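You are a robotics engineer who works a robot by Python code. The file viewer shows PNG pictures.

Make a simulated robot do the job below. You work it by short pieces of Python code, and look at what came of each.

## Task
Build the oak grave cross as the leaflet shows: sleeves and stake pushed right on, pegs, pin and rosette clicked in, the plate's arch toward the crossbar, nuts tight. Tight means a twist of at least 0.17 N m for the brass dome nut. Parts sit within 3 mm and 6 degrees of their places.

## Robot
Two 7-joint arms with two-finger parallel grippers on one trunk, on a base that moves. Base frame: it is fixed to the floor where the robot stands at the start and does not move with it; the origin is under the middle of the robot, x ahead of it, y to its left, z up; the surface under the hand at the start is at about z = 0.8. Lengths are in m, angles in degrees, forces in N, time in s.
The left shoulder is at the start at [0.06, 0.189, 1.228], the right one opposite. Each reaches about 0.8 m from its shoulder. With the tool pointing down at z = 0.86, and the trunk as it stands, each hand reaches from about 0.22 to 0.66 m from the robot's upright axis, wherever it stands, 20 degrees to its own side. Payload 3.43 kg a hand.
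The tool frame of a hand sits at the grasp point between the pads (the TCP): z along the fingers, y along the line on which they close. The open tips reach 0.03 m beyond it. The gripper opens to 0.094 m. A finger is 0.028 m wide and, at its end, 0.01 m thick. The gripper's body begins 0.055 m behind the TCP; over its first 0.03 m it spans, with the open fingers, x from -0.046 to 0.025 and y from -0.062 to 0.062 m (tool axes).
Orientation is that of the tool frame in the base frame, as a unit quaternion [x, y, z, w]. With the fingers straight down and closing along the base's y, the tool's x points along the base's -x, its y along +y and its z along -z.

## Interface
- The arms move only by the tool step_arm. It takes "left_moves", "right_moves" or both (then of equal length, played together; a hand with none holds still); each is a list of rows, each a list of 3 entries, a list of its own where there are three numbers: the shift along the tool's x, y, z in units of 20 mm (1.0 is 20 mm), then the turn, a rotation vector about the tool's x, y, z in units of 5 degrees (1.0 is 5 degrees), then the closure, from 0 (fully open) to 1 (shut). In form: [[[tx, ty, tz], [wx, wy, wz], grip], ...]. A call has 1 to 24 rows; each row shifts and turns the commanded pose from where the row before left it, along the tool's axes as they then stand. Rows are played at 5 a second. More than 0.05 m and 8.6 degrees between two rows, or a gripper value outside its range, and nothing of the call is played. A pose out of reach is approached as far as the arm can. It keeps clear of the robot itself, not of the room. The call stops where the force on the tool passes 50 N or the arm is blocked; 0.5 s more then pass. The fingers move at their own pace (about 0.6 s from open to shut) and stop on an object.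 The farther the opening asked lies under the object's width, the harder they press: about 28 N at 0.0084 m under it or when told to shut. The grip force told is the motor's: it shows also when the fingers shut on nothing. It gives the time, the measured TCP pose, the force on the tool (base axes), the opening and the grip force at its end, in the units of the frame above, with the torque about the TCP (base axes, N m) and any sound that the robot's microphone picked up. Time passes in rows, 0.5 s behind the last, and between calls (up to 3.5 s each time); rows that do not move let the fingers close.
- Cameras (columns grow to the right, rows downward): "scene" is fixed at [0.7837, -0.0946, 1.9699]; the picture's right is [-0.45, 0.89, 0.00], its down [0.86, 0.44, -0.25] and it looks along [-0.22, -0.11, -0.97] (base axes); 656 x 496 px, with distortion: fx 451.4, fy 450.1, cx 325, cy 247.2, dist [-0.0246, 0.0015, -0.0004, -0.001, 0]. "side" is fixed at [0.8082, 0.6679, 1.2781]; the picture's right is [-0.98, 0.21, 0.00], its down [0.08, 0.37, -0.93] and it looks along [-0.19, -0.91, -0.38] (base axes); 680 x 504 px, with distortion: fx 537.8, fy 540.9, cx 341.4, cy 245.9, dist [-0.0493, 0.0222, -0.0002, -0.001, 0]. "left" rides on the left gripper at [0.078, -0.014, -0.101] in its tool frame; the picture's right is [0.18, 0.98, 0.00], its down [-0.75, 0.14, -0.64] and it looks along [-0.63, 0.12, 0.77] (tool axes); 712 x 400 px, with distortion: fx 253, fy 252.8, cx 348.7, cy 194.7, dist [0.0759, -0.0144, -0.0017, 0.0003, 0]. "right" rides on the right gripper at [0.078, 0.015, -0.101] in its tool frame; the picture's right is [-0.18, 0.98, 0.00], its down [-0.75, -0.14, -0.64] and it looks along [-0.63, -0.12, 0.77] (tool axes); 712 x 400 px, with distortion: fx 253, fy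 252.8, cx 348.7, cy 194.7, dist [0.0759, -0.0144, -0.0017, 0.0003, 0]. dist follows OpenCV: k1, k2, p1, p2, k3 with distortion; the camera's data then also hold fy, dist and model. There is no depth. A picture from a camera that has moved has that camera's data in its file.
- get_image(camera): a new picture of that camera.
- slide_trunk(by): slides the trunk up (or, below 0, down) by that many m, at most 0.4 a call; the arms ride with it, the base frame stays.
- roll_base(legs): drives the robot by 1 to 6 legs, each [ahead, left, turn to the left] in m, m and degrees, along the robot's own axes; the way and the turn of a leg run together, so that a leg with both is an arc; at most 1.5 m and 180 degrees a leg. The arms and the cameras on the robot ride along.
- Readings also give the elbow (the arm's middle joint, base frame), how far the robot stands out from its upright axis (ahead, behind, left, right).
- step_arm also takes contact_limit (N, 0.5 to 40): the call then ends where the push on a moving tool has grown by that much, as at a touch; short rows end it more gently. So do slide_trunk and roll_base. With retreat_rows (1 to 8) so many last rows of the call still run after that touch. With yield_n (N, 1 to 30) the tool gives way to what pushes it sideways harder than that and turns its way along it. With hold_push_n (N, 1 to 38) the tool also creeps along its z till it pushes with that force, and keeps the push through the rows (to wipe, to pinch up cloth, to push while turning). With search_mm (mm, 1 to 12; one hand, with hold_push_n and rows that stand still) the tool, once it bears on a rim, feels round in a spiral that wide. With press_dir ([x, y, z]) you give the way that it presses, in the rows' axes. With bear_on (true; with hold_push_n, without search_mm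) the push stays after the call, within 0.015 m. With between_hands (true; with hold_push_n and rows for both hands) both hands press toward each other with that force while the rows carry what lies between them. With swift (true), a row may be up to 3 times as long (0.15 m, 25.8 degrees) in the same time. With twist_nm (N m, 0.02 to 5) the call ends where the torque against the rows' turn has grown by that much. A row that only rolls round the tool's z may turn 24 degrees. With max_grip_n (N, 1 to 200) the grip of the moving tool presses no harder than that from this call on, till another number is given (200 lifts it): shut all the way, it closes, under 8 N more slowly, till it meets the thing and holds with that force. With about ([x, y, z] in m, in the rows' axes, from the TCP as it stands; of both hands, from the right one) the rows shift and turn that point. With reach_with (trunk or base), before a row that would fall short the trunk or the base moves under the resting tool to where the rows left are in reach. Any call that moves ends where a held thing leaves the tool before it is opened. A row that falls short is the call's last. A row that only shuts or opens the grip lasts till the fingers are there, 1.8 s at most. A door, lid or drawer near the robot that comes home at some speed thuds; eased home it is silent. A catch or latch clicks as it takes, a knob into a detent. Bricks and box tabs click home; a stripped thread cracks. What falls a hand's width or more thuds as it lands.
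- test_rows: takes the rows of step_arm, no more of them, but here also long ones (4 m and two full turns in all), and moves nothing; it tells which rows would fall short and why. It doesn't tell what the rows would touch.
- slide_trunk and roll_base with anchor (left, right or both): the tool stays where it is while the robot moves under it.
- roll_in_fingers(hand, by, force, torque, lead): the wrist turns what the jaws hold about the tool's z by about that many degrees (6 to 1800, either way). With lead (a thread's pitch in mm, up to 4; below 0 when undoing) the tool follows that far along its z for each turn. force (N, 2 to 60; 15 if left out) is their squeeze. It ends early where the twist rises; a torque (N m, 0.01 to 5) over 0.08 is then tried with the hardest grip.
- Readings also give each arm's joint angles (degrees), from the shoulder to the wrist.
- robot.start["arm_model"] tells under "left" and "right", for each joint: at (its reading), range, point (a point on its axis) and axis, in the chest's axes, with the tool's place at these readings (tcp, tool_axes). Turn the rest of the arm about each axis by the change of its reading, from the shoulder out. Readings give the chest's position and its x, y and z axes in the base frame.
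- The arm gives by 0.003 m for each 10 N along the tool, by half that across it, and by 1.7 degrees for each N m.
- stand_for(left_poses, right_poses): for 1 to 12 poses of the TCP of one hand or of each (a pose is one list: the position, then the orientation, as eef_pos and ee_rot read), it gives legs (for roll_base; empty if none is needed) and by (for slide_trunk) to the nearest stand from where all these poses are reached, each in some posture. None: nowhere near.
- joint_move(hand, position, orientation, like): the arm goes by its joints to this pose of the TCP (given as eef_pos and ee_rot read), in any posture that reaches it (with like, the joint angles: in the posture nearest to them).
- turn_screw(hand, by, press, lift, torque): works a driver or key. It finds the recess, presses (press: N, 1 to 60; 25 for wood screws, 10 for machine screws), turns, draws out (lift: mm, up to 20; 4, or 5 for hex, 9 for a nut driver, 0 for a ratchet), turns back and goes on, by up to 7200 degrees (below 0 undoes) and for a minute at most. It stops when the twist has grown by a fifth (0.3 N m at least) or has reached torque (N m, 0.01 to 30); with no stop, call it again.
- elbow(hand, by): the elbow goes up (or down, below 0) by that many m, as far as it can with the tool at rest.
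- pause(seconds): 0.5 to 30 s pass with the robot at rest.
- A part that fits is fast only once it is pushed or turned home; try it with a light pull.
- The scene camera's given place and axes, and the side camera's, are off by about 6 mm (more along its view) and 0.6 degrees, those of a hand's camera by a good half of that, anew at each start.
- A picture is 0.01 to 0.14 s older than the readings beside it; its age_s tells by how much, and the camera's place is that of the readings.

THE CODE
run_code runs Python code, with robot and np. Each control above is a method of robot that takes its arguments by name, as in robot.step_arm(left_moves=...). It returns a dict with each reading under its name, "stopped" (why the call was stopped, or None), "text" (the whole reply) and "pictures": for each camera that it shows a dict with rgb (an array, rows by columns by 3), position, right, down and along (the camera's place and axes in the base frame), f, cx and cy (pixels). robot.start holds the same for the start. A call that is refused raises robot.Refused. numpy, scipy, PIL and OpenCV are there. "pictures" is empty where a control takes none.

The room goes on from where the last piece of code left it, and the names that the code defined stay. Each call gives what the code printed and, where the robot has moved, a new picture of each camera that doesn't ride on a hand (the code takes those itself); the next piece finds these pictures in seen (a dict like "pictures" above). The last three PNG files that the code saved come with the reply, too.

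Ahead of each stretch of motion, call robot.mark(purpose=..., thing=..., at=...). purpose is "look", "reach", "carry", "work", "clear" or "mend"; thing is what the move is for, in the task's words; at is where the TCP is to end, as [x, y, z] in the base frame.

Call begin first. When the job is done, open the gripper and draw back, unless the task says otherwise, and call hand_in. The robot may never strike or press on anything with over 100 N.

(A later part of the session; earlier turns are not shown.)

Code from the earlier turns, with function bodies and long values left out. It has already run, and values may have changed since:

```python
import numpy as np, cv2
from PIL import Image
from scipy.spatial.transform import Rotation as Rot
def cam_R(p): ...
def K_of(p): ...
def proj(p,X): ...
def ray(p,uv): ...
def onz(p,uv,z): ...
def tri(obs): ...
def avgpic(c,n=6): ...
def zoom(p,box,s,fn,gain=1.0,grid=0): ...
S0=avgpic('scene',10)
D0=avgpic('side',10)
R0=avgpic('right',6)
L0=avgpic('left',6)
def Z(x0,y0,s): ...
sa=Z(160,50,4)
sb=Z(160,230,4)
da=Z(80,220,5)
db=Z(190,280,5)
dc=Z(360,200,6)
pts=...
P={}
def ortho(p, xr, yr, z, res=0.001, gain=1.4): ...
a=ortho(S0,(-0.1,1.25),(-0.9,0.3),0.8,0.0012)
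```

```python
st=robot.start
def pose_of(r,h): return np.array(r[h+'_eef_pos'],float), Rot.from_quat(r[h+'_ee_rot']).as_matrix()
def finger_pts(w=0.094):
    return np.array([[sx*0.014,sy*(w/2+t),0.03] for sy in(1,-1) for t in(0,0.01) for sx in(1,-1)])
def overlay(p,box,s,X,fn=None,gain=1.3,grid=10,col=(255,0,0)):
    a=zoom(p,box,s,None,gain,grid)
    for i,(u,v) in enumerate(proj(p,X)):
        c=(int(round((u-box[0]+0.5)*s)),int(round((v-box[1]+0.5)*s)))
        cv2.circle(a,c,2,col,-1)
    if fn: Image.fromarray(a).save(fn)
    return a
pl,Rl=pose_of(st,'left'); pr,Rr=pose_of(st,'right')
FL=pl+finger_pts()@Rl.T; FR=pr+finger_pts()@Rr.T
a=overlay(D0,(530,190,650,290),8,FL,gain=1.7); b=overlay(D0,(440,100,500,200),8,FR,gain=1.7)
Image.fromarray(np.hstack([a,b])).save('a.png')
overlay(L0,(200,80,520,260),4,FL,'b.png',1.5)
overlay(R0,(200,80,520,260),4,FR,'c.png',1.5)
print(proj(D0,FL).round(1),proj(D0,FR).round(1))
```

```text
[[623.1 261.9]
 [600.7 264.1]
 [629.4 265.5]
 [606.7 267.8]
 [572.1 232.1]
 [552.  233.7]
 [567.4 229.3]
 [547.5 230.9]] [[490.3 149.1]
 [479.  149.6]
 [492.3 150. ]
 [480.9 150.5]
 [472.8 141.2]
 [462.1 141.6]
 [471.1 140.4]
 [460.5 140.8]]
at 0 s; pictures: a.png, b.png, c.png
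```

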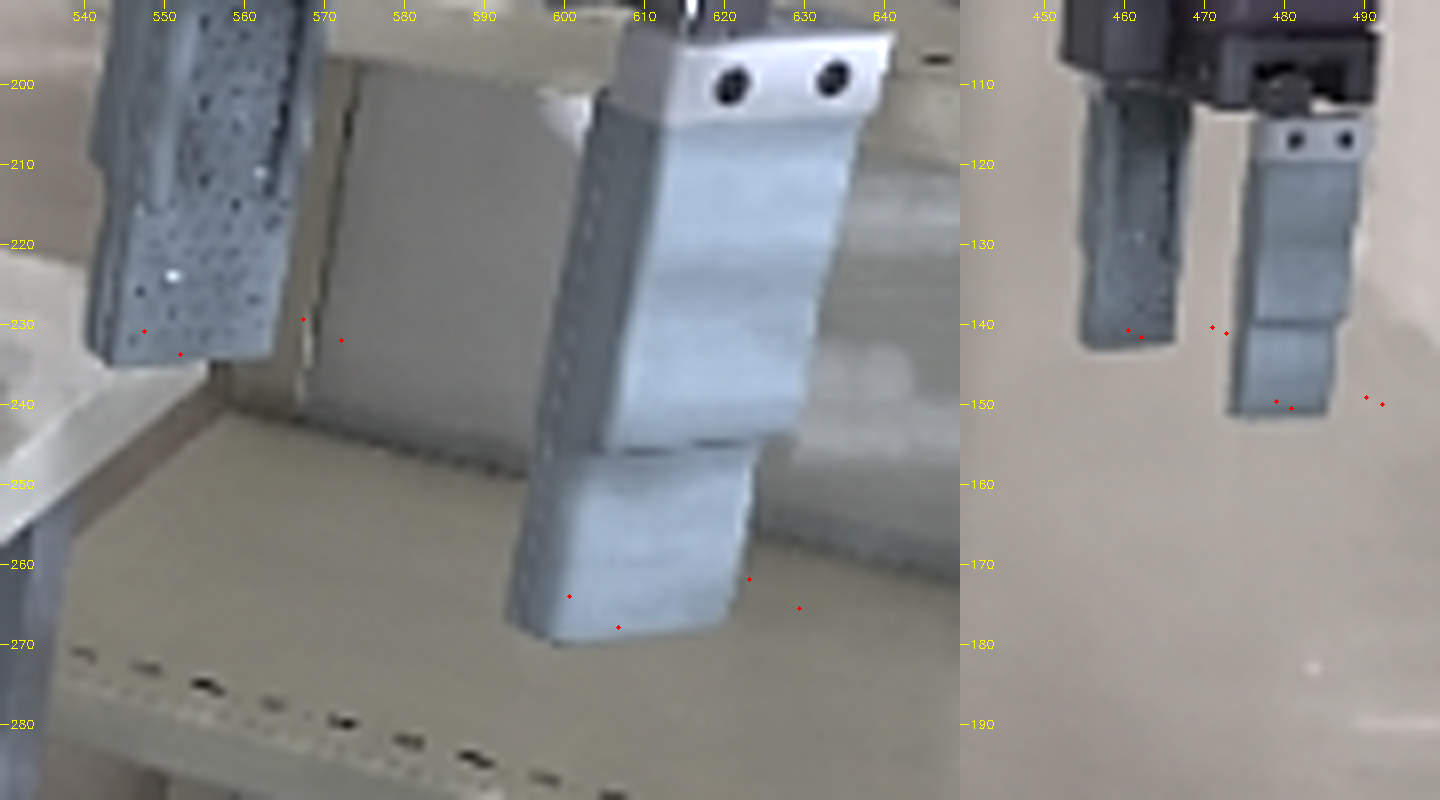

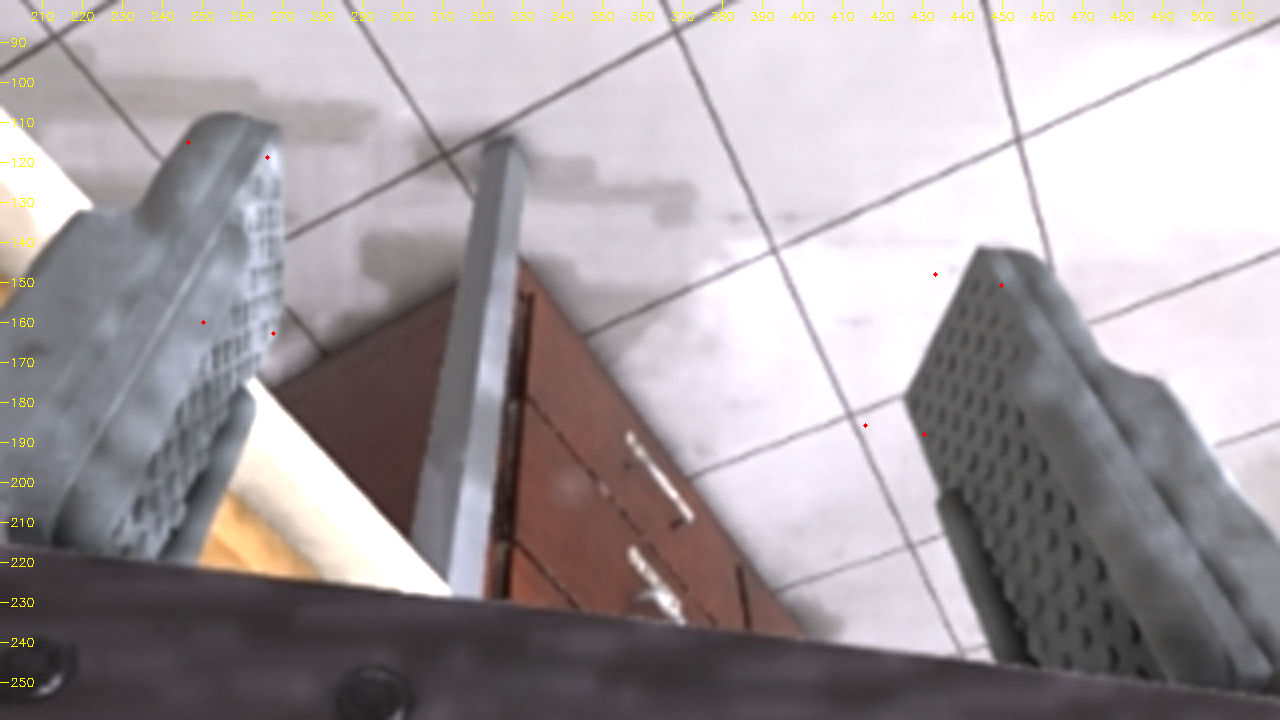

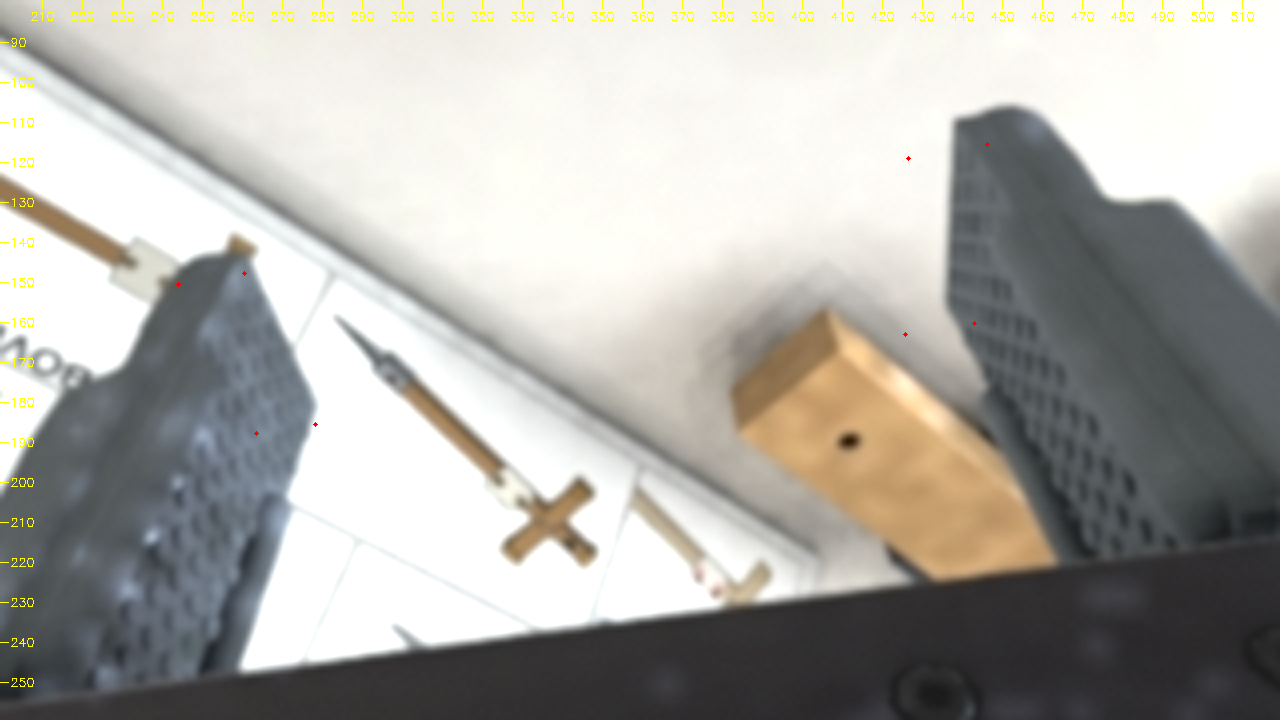

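```python
from scipy.optimize import least_squares
from scipy.sparse import lil_matrix
S0['cam']='scene';D0['cam']='side';L0['cam']='left';R0['cam']='right'
CAL={c:np.zeros(6) for c in ['scene','side','left','right']}
def orth(M):
    U,s,Vt=np.linalg.svd(M);return U@Vt
def cor(p,d=None,e=None):
    d=CAL[p['cam']] if d is None else d
    if e is not None: d=d+e
    M=orth(cam_R(p)); q=dict(p)
    q['position']=np.array(p['position'])+M.T@d[:3]
    M2=Rot.from_rotvec(d[3:]).as_matrix()@M
    q['right'],q['down'],q['along']=M2
    return q
def blob(p,uv,r=4,dark=True):
    g=p['rgb'].astype(float).mean(2); u,v=uv
    for it in range(3):
        x0,y0=int(round(u))-r,int(round(v))-r
        w=g[y0:y0+2*r+1,x0:x0+2*r+1]
        yy,xx=np.mgrid[y0:y0+2*r+1,x0:x0+2*r+1]
        m=(xx-u)**2+(yy-v)**2<=(r+0.3)**2
        hi=np.percentile(w[m],70); lo=w[m].min()
        ww=np.clip((hi-w)/(hi-lo)-0.25,0,0.55)*m
        u,v=(ww*xx).sum()/ww.sum(),(ww*yy).sum()/ww.sum()
    return (u,v)
OBS=[] # (name,pic,uv,sigma)
holes=['pinhole','roshole','lap1','lap2','stakehole','cb1','cb2','pl1','pl2']
for k,(a,b) in pts.items():
    if k in holes:
        a2=blob(S0,a,4); b2=blob(D0,b,5 if k in('cb1','cb2') else 4)
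        if k=='lap2': b2=b
        print(k,(np.array(a2)-a).round(2),(np.array(b2)-b).round(2))
        OBS+=[(k,S0,a2,0.2),(k,D0,b2,0.3 if k!='lap2' else 0.8)]
    else: OBS+=[(k,S0,a,0.6),(k,D0,b,0.7)]
rc=Z(280,0,3)
for k,uv,s in [('pinhole',blob(R0,rc(397,571),5),0.3),('cb1',blob(R0,rc(1084,791),5),0.4),('cb2',blob(R0,rc(1119,759),5),0.4),('foot1',rc(316,562),1.2),('foot2',rc(388,505),1.5),('cbB',rc(1053,630),1.2),('cbC',rc(1140,880),1.2),('cbD',rc(1223,854),1.2),('peg1',rc(575,78),1.5)]:
    OBS.append((k,R0,uv,s))
zoom(L0,(0,90,240,300),5,'a.png',1.3,20)
zoom(S0,(480,220,580,290),10,'b.png',1.8,10)
overlay(S0,(230,20,330,100),10,FR,'c.png',1.8,10)
print(proj(S0,FL).round(1))
```

```text
pinhole [0.01 0.23] [-0.01  0.15]
roshole [0.11 0.32] [-0.22  0.15]
lap1 [0.09 0.36] [0.18 0.22]
lap2 [0.27 0.9 ] [0. 0.]
stakehole [0.02 0.33] [0.27 0.3 ]
cb1 [0.3  0.26] [0.36 0.23]
cb2 [0.28 0.23] [-0.09  0.24]
pl1 [-0.1   0.01] [0.   0.01]
pl2 [ 0.1  -0.04] [1.3  3.11]
[[538.6 264.9]
 [534.  276.5]
 [543.  267. ]
 [538.5 278.6]
 [497.2 245.4]
 [492.4 256.8]
 [492.9 243.3]
 [488.  254.7]]
at 0 s; pictures: a.png, b.png, c.png
```

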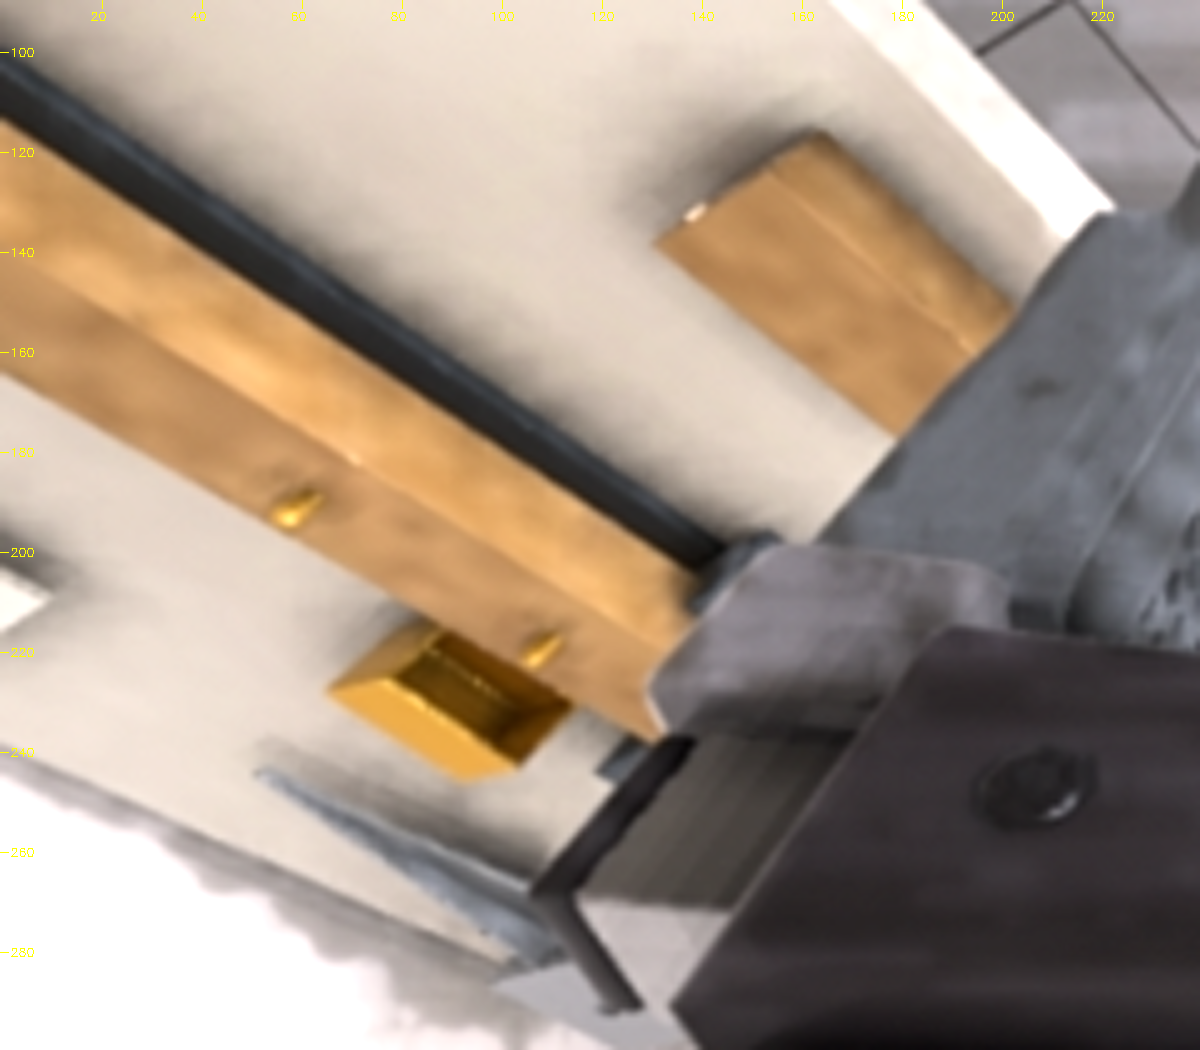

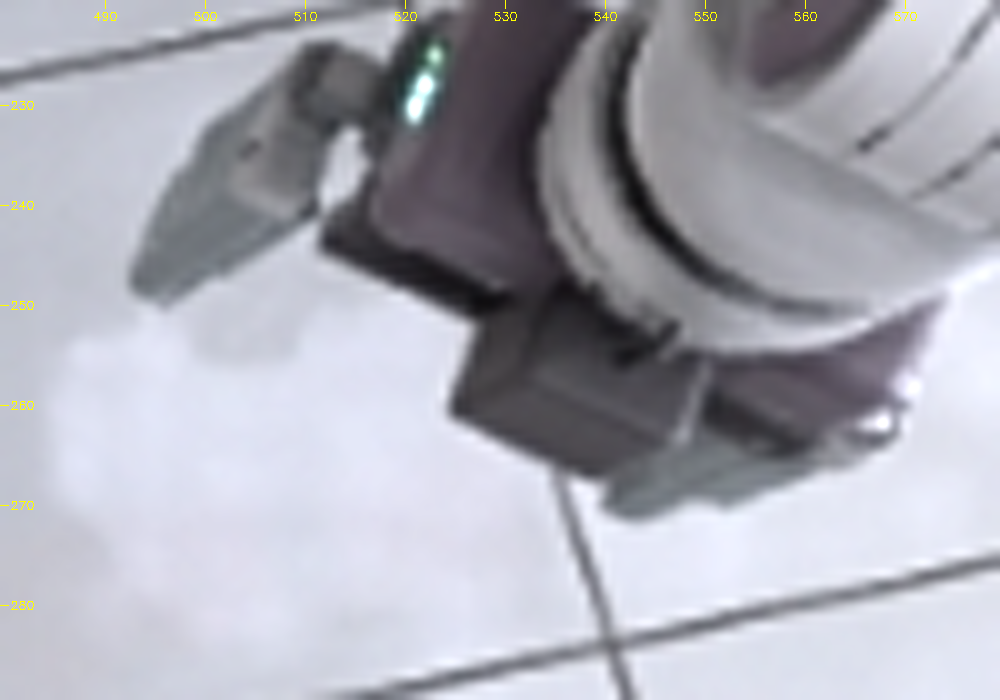

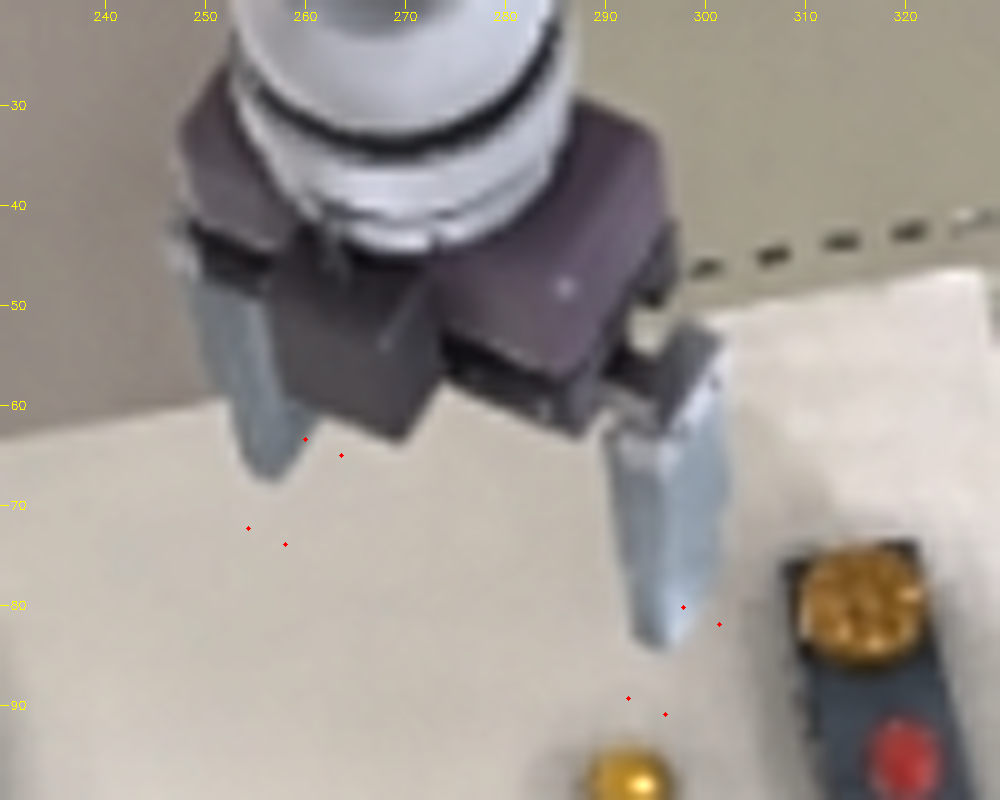

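```python
OBS=[o for o in OBS if not(o[0]=='pl2' and o[1] is D0)]
OBS.append(('pl2',D0,pts['pl2'][1],0.5))
la=Z(0,90,5)
for k,uv in dict(stud1=(283,520),stud2=(532,663),cbA=(653,243),cbB=(770,167),slA4=(328,690),slA3=(392,678),slA2=(521,765),slA1=(468,783),stktip=(255,770),plc2=(52,598),stk4=(492,982)).items():
    OBS.append((k,L0,la(*uv),1.0))
FOBS=[] # pic, hand pose, width, idx, uv, sigma
z1=Z(530,190,8);z2=Z(440-120,100,8);z3=Z(480,220,10);z4=Z(230,20,10);z5=Z(200,80,4)
for i,uv in {1:(507,622),3:(562,645),2:(728,625),5:(113,366),4:(272,355),7:(85,345)}.items(): FOBS.append((D0,(pl,Rl),0.094,i,z1(*uv),0.9))
for i,uv in {3:(1243,416),2:(1328,414),1:(1228,410),5:(1093,349),4:(1173,344),7:(1080,343)}.items(): FOBS.append((D0,(pr,Rr),0.094,i,z2(*uv),0.7))
for i,uv in {7:(130,288),5:(167,305),1:(602,508),3:(640,523)}.items(): FOBS.append((S0,(pl,Rl),0.094,i,z3(*uv),0.6))
for i,uv in {1:(633,638),3:(668,652),5:(280,483),7:(247,472)}.items(): FOBS.append((S0,(pr,Rr),0.094,i,z4(*uv),0.6))
def toolpic(p,pos,R):
    return p
for i,uv in {4:(281,126),5:(284,305),0:(978,247),1:(904,398)}.items(): FOBS.append((L0,(pl,Rl),0.094,i,z5(*uv),1.5))
for i,uv in {4:(247,250),5:(317,408),0:(954,120),1:(946,302)}.items(): FOBS.append((R0,(pr,Rr),0.094,i,z5(*uv),1.5))
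FG=np.zeros(5)
def fpt(i,w,g):
    sy=1 if i<4 else -1; t=(i//2)%2; sx=1 if i%2==0 else -1
    return np.array([sx*(0.014+g[0])+g[4],sy*(w/2+g[1]+t*(0.01+g[2])),0.03+g[3]])
SAMEZ=[['pinhole','roshole'],['cb1','cb2'],['lap1','lap2']]
EXTRA=[]
def BA(verbose=True,picnoise=(0.0005,0.0012)):
    global FG
    names=sorted({o[0] for o in OBS})
    for k in names:
        if k not in P: P[k]=tri([(cor(o[1]),o[2]) for o in OBS if o[0]==k])[0]
    cams=list(CAL); hp=[]
    for o in OBS:
        if o[1]['cam'] in('left','right') and not any(o[1] is q for q in hp): hp.append(o[1])
    allp=[]
    for p in [o[1] for o in OBS]+[o[0] for o in FOBS]:
        if not any(p is q for q in allp): allp.append(p)
    ix={k:i for i,k in enumerate(names)}
    grp=[(p,[o for o in OBS if o[1] is p],[o for o in FOBS if o[0] is p],next((i for i,q in enumerate(hp) if q is p),None)) for p in allp]
    n0=24+5; n1=n0+6*len(hp)
    x0=np.r_[np.concatenate([CAL[c] for c in cams]),FG,np.zeros(6*len(hp)),np.concatenate([P[k] for k in names])]
    sig=np.r_[[.005,.005,.009,.008,.008,.008]*2,[.003,.003,.004,.005,.005,.005]*2,[.001,.002,.002,.003,.0007],([picnoise[0]]*3+[picnoise[1]]*3)*len(hp)]
    def f(x,rep=False):
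        r=[x[:n1]/sig]; X=x[n1:].reshape(-1,3); out=[]
        for p,os_,fs,hi in grp:
            d=x[6*cams.index(p['cam']):][:6]
            if os_:
                q=cor(p,d,None if hi is None else x[n0+6*hi:][:6])
                e=proj(q,X[[ix[o[0]] for o in os_]])-np.array([o[2] for o in os_])
                r.append((e/np.array([o[3] for o in os_])[:,None]).ravel())
                if rep: out+=[(p['cam'],o[0],ee.round(1),np.abs(ee).max()/o[3]) for o,ee in zip(os_,e)]
            if fs:
                q=cor(p,d)
                e=proj(q,[o[1][0]+o[1][1]@fpt(o[3],o[2],x[24:29]) for o in fs])-np.array([o[4] for o in fs])
                r.append((e/np.array([o[5] for o in fs])[:,None]).ravel())
                if rep: out+=[(p['cam'],f'f{o[3]}',ee.round(1),np.abs(ee).max()/o[5]) for o,ee in zip(fs,e)]
        for g in SAMEZ:
            r.append((X[[ix[k] for k in g[1:]],2]-X[ix[g[0]],2])/0.0003)
        for fn in EXTRA: r.append(np.atleast_1d(fn(lambda k:X[ix[k]])))
        return out if rep else np.concatenate(r)
    s=least_squares(f,x0,loss='soft_l1',f_scale=2,x_scale=0.002)
    x=s.x
    for i,c in enumerate(cams): CAL[c]=x[6*i:6*i+6]
    FG=x[24:29]
    for i,p in enumerate(hp): p['e']=x[n0+6*i:][:6]
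    for k in names: P[k]=x[n1:].reshape(-1,3)[ix[k]]
    C=np.linalg.inv(s.jac.T@s.jac); sd=np.sqrt(np.diag(C))
    if verbose:
        print('cost',round(s.cost,1),'n',len(s.fun)-len(x))
        for i,c in enumerate(cams): print(c,(CAL[c][:3]*1e3).round(1),np.degrees(CAL[c][3:]).round(2),'sd',(sd[6*i:6*i+3]*1e3).round(1),np.degrees(sd[6*i+3:6*i+6]).round(2))
        print('FG',(FG*1e3).round(1))
        print('bad',[o for o in f(x,True) if o[3]>2])
        print('picnoise',[(np.r_[p['e'][:3]*1e3,np.degrees(p['e'][3:])]).round(2).tolist() for p in hp])
    return {k:sd[n1:].reshape(-1,3)[ix[k]] for k in names}
sd=BA()
def setT():
    global O,TH,RT
    O=(P['lap1']+P['lap2'])/2; O[2]=0
    d=P['roshole']-P['pinhole']; TH=np.arctan2(d[1],d[0])-np.pi/2
    RT=Rot.from_euler('z',TH).as_matrix()
setT()
def toT(X): return (np.array(X)-O)@RT
def toB(X): return np.array(X)@RT.T+O
print(O,np.degrees(TH))
for k in P: print(k,toT(P[k]).round(4),(sd[k]*1e3).round(1))
```

```text
cost 20.6 n 135
scene [-0.5  6.  10.4] [ 0.22  0.24 -0.52] sd [3.5 3.8 2.4] [0.2  0.18 0.08]
side [ 4.6 -3.3  0.4] [-0.03 -0.43 -0.19] sd [1.6 2.  1.8] [0.07 0.07 0.12]
left [-3.8  2.8  2.9] [ 0.25  0.01 -0.07] sd [0.7 1.5 2. ] [0.22 0.15 0.17]
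right [-3.2  2.5  4.8] [ 0.15  0.01 -0.36] sd [0.6 1.5 2. ] [0.21 0.14 0.14]
FG [-0.5  1.1 -1.1 -0.3  0.3]
bad []
picnoise [[0.05, 0.04, -0.0, 0.01, -0.01, -0.02], [0.03, 0.09, 0.06, 0.01, -0.01, -0.0]]
[ 0.80246259 -0.13670426  0.        ] -51.7240440443203
pinhole [ 2.000e-04 -4.856e-01  8.517e-01] [1.  0.6 2.2]
roshole [2.000e-04 7.150e-02 8.517e-01] [1.4 0.9 2.2]
lap1 [ 0.0117 -0.0125  0.8368] [1.3 0.9 2.4]
lap2 [-0.0117  0.0125  0.8368] [1.4 0.9 2.4]
stakehole [0.2504 0.0881 0.8356] [1.7 1.4 2.7]
cb1 [-0.1587  0.0163  0.8291] [1.3 0.7 2.2]
cb2 [-0.1825 -0.0081  0.8291] [1.2 0.7 2.2]
pl1 [ 0.2699 -0.2207  0.8185] [1.3 1.5 2.7]
pl2 [ 0.2002 -0.2212  0.8181] [1.2 1.3 2.8]
head1 [0.0257 0.1378 0.8487] [1.7 1.6 2.7]
head2 [-0.0237  0.1374  0.851 ] [1.7 1.5 2.7]
foot1 [ 0.0232 -0.5198  0.8512] [1.4 1.4 2.6]
foot2 [-0.0242 -0.5194  0.8511] [1.5 1.5 2.6]
cbA [-0.1448 -0.166   0.829 ] [1.3 1.3 2.6]
cbB [-0.1928 -0.166   0.8281] [1.3 1.  2.3]
cbC [-0.1476  0.1731  0.8285] [1.7 1.3 2.5]
cbD [-0.1957  0.172   0.8284] [1.6 1.2 2.5]
stud1 [-0.     -0.1557  0.8637] [1.4 1.5 2.6]
stud2 [ 3.000e-04 -8.550e-02  8.635e-01] [1.4 1.4 2.6]
nutA [-0.094  -0.7241  0.8088] [2.2 2.5 3.3]
nutB [ 0.253  -0.3391  0.8082] [1.6 2.5 3.3]
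peg1 [-0.1697 -0.5955  0.8389] [1.4 1.2 2.6]
peg2 [-0.1693 -0.6444  0.8396] [2.1 2.1 3. ]
pin [-0.1699 -0.6983  0.8422] [2.2 2.3 3.1]
ros [-0.1701 -0.7609  0.826 ] [2.3 2.4 3.2]
stk1 [0.2836 0.1169 0.8318] [2.  2.1 3.2]
stk2 [0.2256 0.1264 0.8365] [2. 2. 3.]
stk3 [0.215  0.0553 0.8349] [1.8 2.  3. ]
stk4 [0.2725 0.0457 0.8338] [1.9 2.  3. ]
stktip [ 0.2266 -0.0826  0.8177] [1.7 1.9 3. ]
slA1 [ 0.1345 -0.0457  0.8355] [1.6 1.7 2.8]
slA2 [ 0.1066 -0.0412  0.8356] [1.6 1.7 2.8]
slA3 [ 0.0962 -0.0949  0.8354] [1.5 1.7 2.7]
slA4 [ 0.1244 -0.101   0.8339] [1.6 1.7 2.8]
plc1 [ 0.1846 -0.2749  0.8184] [1.6 2.3 3.2]
plc2 [ 0.1847 -0.1666  0.8165] [1.5 1.9 2.9]
at 0 s; pictures: none, as the robot has not moved
```

```python
def orthoT(p,xr,yr,z,res=0.001,gain=1.4,step=0.05,fn=None,marks=None):
    xs=np.arange(xr[1],xr[0],-res); ys=np.arange(yr[1],yr[0],-res)
    XX,YY=np.meshgrid(xs,ys,indexing='ij')
    uv=proj(p,toB(np.c_[XX.ravel(),YY.ravel(),np.full(XX.size,z)])).reshape(*XX.shape,2).astype(np.float32)
    a=cv2.remap(p['rgb'],uv[...,0],uv[...,1],cv2.INTER_CUBIC)
    a=np.ascontiguousarray((a*gain).clip(0,255).astype(np.uint8))
    for x in np.arange(np.ceil(xr[0]/step)*step,xr[1],step):
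        Y=int(round((xr[1]-x)/res)); cv2.line(a,(0,Y),(10,Y),(255,255,0)); cv2.putText(a,f'{x*1000:.0f}',(11,Y+4),0,0.4,(255,255,0))
    for y in np.arange(np.ceil(yr[0]/step)*step,yr[1],step):
        X=int(round((yr[1]-y)/res)); cv2.line(a,(X,0),(X,10),(255,255,0)); cv2.putText(a,f'{y*1000:.0f}',(X-12,22),0,0.4,(255,255,0))
    if marks is not None:
        for m in marks:
            c=(int(round((yr[1]-m[1])/res)),int(round((xr[1]-m[0])/res))); cv2.drawMarker(a,c,(255,0,0),cv2.MARKER_CROSS,9,1)
    if fn: Image.fromarray(a).save(fn)
    return a
Sc=cor(S0);Dc=cor(D0)
orthoT(Sc,(-0.35,0.4),(-0.95,0.3),0.835,0.001,fn='a.png')
s3=Z(260,0,3); d3=Z(380,0,2.5)
print('table corners',toT(onz(Sc,[(424.5,449),(327,46),(192,495),(214,66)],0.8)).round(3))
X,e=tri([(Sc,s3(468,481)),(Dc,d3(622,1226))]);print('flange',X.round(3),e)
print('flange2',onz(Sc,[s3(643,560)],X[2]).round(3),'col',onz(Sc,[s3(485,470),s3(635,540)],X[2]).round(3))
print('base outline',onz(Sc,[s3(340,650),s3(400,725),s3(560,775),s3(620,735),s3(695,540),s3(440,440)],X[2]-0.02).round(3))
print('wheels',onz(Sc,[s3(345,705),s3(560,805)],0.03).round(3))
print('leg R foot',toT(onz(Dc,[d3(280,1160),d3(305,1168),d3(322,1158)],0)).round(3))
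print('leg back?',toT(onz(Dc,[(381,405)],0)).round(3))
print('leg L foot',toT(onz(cor(L0),[z5(505,140)],0)).round(3))
print('shelf foot',toT(onz(Dc,[d3(345,1035),d3(660,1170)],0)).round(3))
print('cabinet foot',toT(onz(cor(L0),[z5(522,258),z5(270,385)],0)).round(3))
print('robot',toT([0,0,0]).round(3))
zoom(L0,(300,0,712,400),2.5,'b.png',1.1,20)
```

```text
table corners [[-0.228  0.263  0.8  ]
 [-0.229 -0.885  0.8  ]
 [ 0.331  0.251  0.8  ]
 [ 0.113 -0.887  0.8  ]]
flange [-0.092 -0.131  0.248] [array([-0.5,  0.5]), array([ 1.2, -0.2])]
flange2 [[-0.094  0.129  0.248]] col [[-0.12  -0.116  0.248]
 [-0.116  0.108  0.248]]
base outline [[ 0.198 -0.185  0.228]
 [ 0.257 -0.07   0.228]
 [ 0.226  0.147  0.228]
 [ 0.14   0.197  0.228]
 [-0.164  0.185  0.228]
 [-0.145 -0.191  0.228]]
wheels [[ 0.205 -0.153  0.03 ]
 [ 0.203  0.191  0.03 ]]
leg R foot [[-0.165 -0.824  0.   ]
 [-0.196 -0.831  0.   ]
 [-0.206 -0.861  0.   ]]
leg back? [[ 0.279 -0.837  0.   ]]
leg L foot [[-0.187  0.202  0.   ]]
shelf foot [[-0.133 -1.109  0.   ]
 [-0.554 -1.111  0.   ]]
cabinet foot [[-0.125  0.345  0.   ]
 [ 0.294  0.354  0.   ]]
robot [-0.604 -0.545  0.   ]
at 0 s; pictures: a.png, b.png
```

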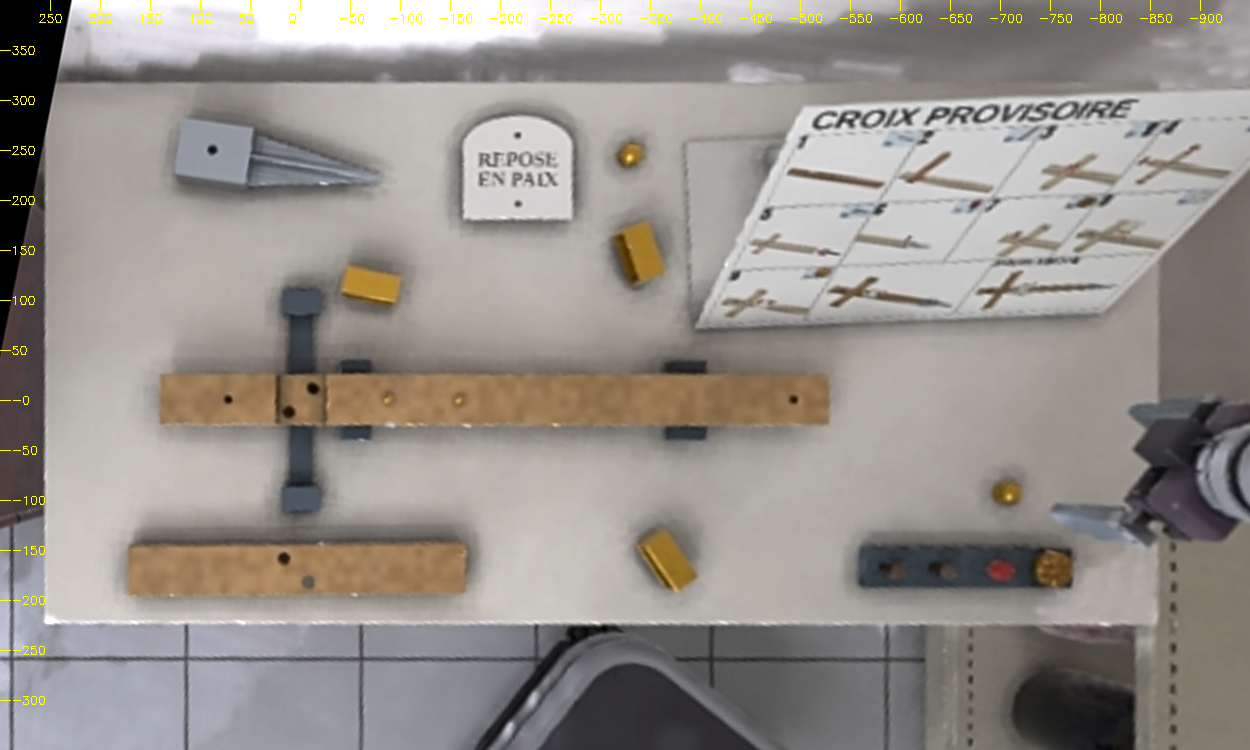

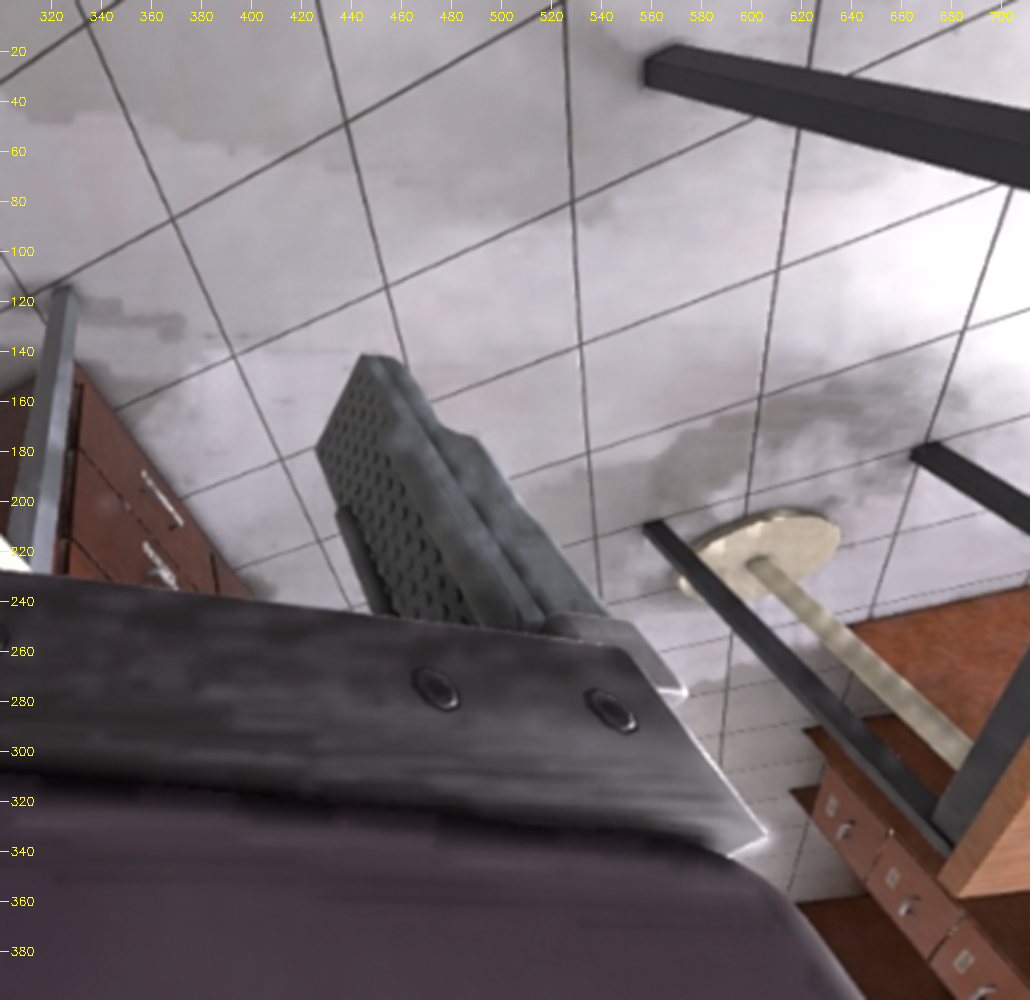

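```python
AM=st['arm_model']
def fk(h,q,full=False):
    m=AM[h]; R=np.eye(3); t=np.zeros(3); ps=[]
    for a,p,q0,qq in zip(m['axis'],m['point'],m['at'],q):
        a=np.array(a)/np.linalg.norm(a); p=np.array(p); ps.append(R@p+t)
        Ri=Rot.from_rotvec(a*np.radians(qq-q0)).as_matrix()
        t=R@(p-Ri@p)+t; R=R@Ri
    T=R@np.array(m['tcp'])+t; A=R@np.array(m['tool_axes']).T
    return (T,A,ps) if full else (T,A)
res=[]
for q2 in range(-18,156,4):
  for q3 in range(-26,96,5):
    for q4 in range(2,148,5):
        q6=180-(q2+q3+q4)
        if -115<=q6<=55: res.append((q2,q3,q4,q6))
res=np.array(res,float); print(len(res))
m=AM['left']; pp=np.array(m['point']); rz=np.c_[np.hypot(pp[:,0]-pp[0,0],pp[:,1]-pp[0,1]),pp[:,2]]
def rot2(v,a): 
    a=np.radians(a); return np.c_[v[0]*np.cos(a)+v[1]*np.sin(a),-v[0]*np.sin(a)+v[1]*np.cos(a)]
d2=res[:,0]-m['at'][1]; d3_=d2+res[:,1]-m['at'][2]; d4=d3_+res[:,2]-m['at'][3]
W=rot2(rz[2]-rz[1],d2)+rot2(rz[3]-rz[2],d3_)+rot2(rz[5]-rz[3],d4); W[:,1]+=1.2286-0.205
for z in [0.75,0.8,0.85,0.9,0.95,1.0,1.05,1.1]:
    k=np.abs(W[:,1]-z)<0.006; print(z,W[k,0].min().round(3),W[k,0].max().round(3))
dl=Z(290,100,7)
for nm,a,b in [('leaf top L',(164,191),dl(82,208)),('leaf top R',(138,31),dl(765,65)),('leaf bot R',(224,82),dl(1045,745))]:
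    X,e=tri([(Sc,a),(Dc,b)]);print(nm,toT(X).round(3),e)
print('leaf bot L',toT(onz(Sc,[(252.5,212.5)],0.802)).round(3))
print('other table leg',toT(onz(cor(L0),[(560,28),(557,211),(667,181)],0)).round(3))
print('sleeve B',toT(onz(Sc,[sa(222,760),sa(298,714),sa(320,745),sa(243,790)],0.835)).round(4))
print('sleeve C',toT(onz(Sc,[sa(683,641),sa(745,579),sa(771,603),sa(709,666)],0.835)).round(4))
```

```text
22500
0.75 -0.344 0.528
0.8 -0.358 0.547
0.85 -0.36 0.554
0.9 -0.353 0.562
0.95 -0.14 0.556
1.0 -0.097 0.547
1.05 -0.077 0.523
1.1 0.155 0.495
leaf top L [ 0.225 -0.398  1.067] [array([-0.1,  0.2]), array([ 0.2, -0. ])]
leaf top R [ 0.238 -0.814  1.067] [array([ 0.4, -0.6]), array([-0.6,  0.2])]
leaf bot R [ 0.092 -0.822  0.806] [array([ 0., -0.]), array([-0.,  0.])]
leaf bot L [[ 0.076 -0.409  0.802]]
other table leg [[-1.134  0.341  0.   ]
 [-1.124  1.411  0.   ]
 [-1.622  1.418  0.   ]]
sleeve B [[ 0.1797 -0.3442  0.835 ]
 [ 0.1267 -0.3649  0.835 ]
 [ 0.116  -0.3412  0.835 ]
 [ 0.1693 -0.3215  0.835 ]]
sleeve C [[-0.1285 -0.3626  0.835 ]
 [-0.1776 -0.3966  0.835 ]
 [-0.1908 -0.3766  0.835 ]
 [-0.1416 -0.3422  0.835 ]]
at 0 s; pictures: none, as the robot has not moved
```

```python
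print('chest outline',onz(Sc,[s3(462,200),s3(560,275),s3(690,345),s3(830,400),s3(960,428),s3(1010,400)],1.09).round(3))
zoom(D0,(205,225,300,285),12,'a.png',1.5,10)
orthoT(Sc,(0.06,0.34),(-0.44,-0.02),0.818,0.0004,step=0.02,fn='b.png')
LAST=dict(st)
def upd(r):
    LAST.update({k:v for k,v in r.items() if k!='pictures'}); return r
def Rdown(psi,pitch=0,roll=0):
    # tool orientation in base frame; psi = table-frame direction in which the camera looks (tool -x)
    R0_=np.diag([-1.,1,-1])
    return RT@Rot.from_euler('z',psi,degrees=True).as_matrix()@R0_@Rot.from_euler('yx',[pitch,roll],degrees=True).as_matrix()
def cur(h): return pose_of(LAST,h)
def curT(h):
    p,R=cur(h); A=RT.T@R
    return toT(p),np.degrees(np.arctan2(-A[1,0],-A[0,0])),A[:,2]
def baseT():
    b=LAST['robot x, y, heading']; return np.r_[toT([b[0],b[1],0])[:2],b[2]-np.degrees(TH)]
def show(r=None,hs=('left','right')):
    if r is not None:
        print('t',r['time'],'stopped:',r['stopped'])
        ex=[l for l in r['text'].split('\n') if not l.startswith(('left_','right_','time:','trunk travel','robot x','stands out','chest '))]
        if ex: print('  ',ex)
    for h in hs:
        p,psi,z=curT(h)
        print(h,'T',(p*1000).round(1),'psi',round(psi,2),'z',z.round(4),'F',(np.array(LAST[h+'_wrist_force'])@RT).round(1),'M',(np.array(LAST[h+'_ft_torque'])@RT).round(2),'w',LAST[h+'_grip_width'],'gf',LAST[h+'_grip_force'],'q',LAST[h+'_joint angles'])
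    print('base',baseT().round(3),'chest z',LAST['chest position'][2])
def leg_to(X,Y,hd):
    b=baseT(); th=np.radians(hd-b[2]); a=np.radians(b[2])
    d=np.array([[np.cos(a),np.sin(a)],[-np.sin(a),np.cos(a)]])@(np.array([X,Y])-b[:2])
    V=np.eye(2) if abs(th)<1e-6 else np.array([[np.sin(th),-(1-np.cos(th))],[1-np.cos(th),np.sin(th)]])/th
    l=np.linalg.solve(V,d); return [float(l[0]),float(l[1]),float(hd-b[2])]
print(baseT(),leg_to(-0.425,-0.2,10))
```

```text
chest outline [[ 0.133 -0.207  1.09 ]
 [ 0.159 -0.118  1.09 ]
 [ 0.17  -0.012  1.09 ]
 [ 0.166  0.093  1.09 ]
 [ 0.145  0.184  1.09 ]
 [ 0.107  0.209  1.09 ]]
[-0.60194115 -0.54442108 51.62404404] [0.33572083396551444, 0.2097558105103767, -41.6240440443203]
at 0 s; pictures: a.png, b.png
```

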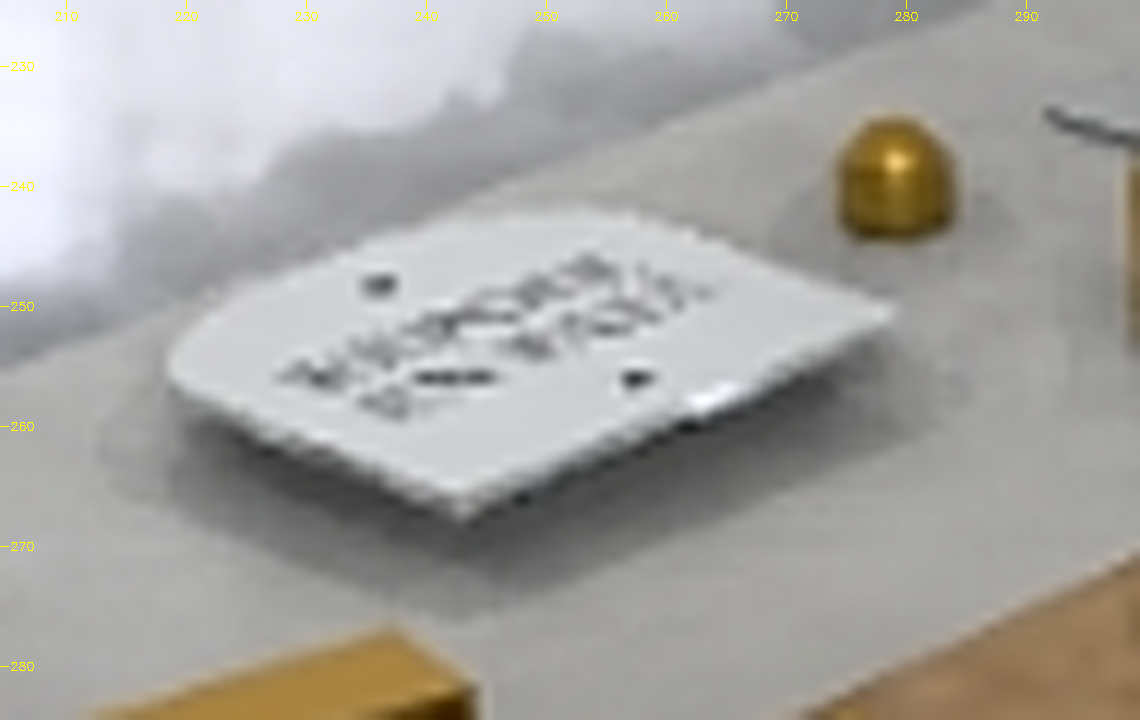

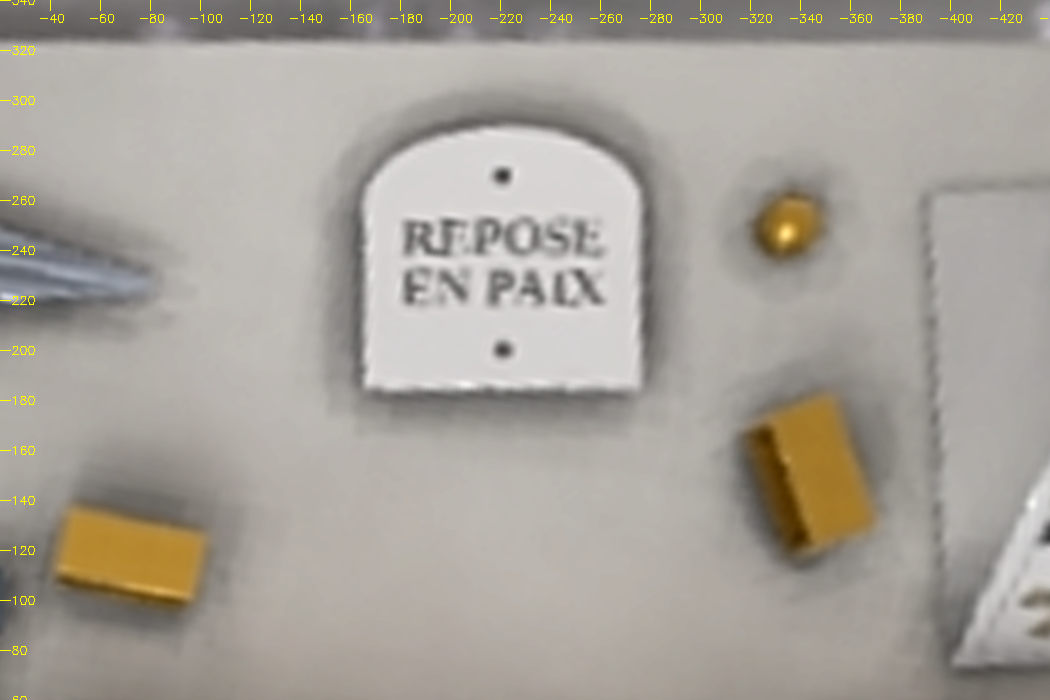

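```python
def mark(purpose,thing,XT): robot.mark(purpose=purpose,thing=thing,at=[float(v) for v in toB(XT)])
mark('reach','sleeve',[-0.05,0.04,1.076])
r=upd(robot.roll_base(legs=[leg_to(-0.43,-0.2,10)])); show(r)
def pic(c,n=4):
    p=avgpic(c,n); p['cam']=c
    if c in('left','right'): p['tcp']=cur(c); p['w']=LAST[c+'_grip_width']
    return p
L1=pic('left');R1=pic('right')
zoom(L1,(0,0,712,400),2,'a.png',1.1,20);zoom(R1,(0,0,712,400),2,'b.png',1.1,20)
```

```text
t 2.9 stopped: None
left T [ -57.5   44.2 1075.6] psi 10.5 z [-2.7e-03  7.0e-04 -1.0e+00] F [0.5 0.8 0. ] M [ 0.03 -0.01  0.  ] w 0.094 gf 0.0 q [-3.2, 17.5, 20.1, 107.5, -0.1, 34.9, 3.3]
right T [-109.4 -645.9 1051.4] psi 10.51 z [-0.0055  0.0014 -1.    ] F [ 0.6  0.6 -0.1] M [-0.02  0.01  0.01] w 0.0937 gf 0.0 q [60.1, 18.2, 26.1, 103.8, -0.1, 32.0, -60.1]
base [-0.434 -0.2   10.524] chest z 1.2273
at 3 s; pictures: scene, side, a.png, b.png
```

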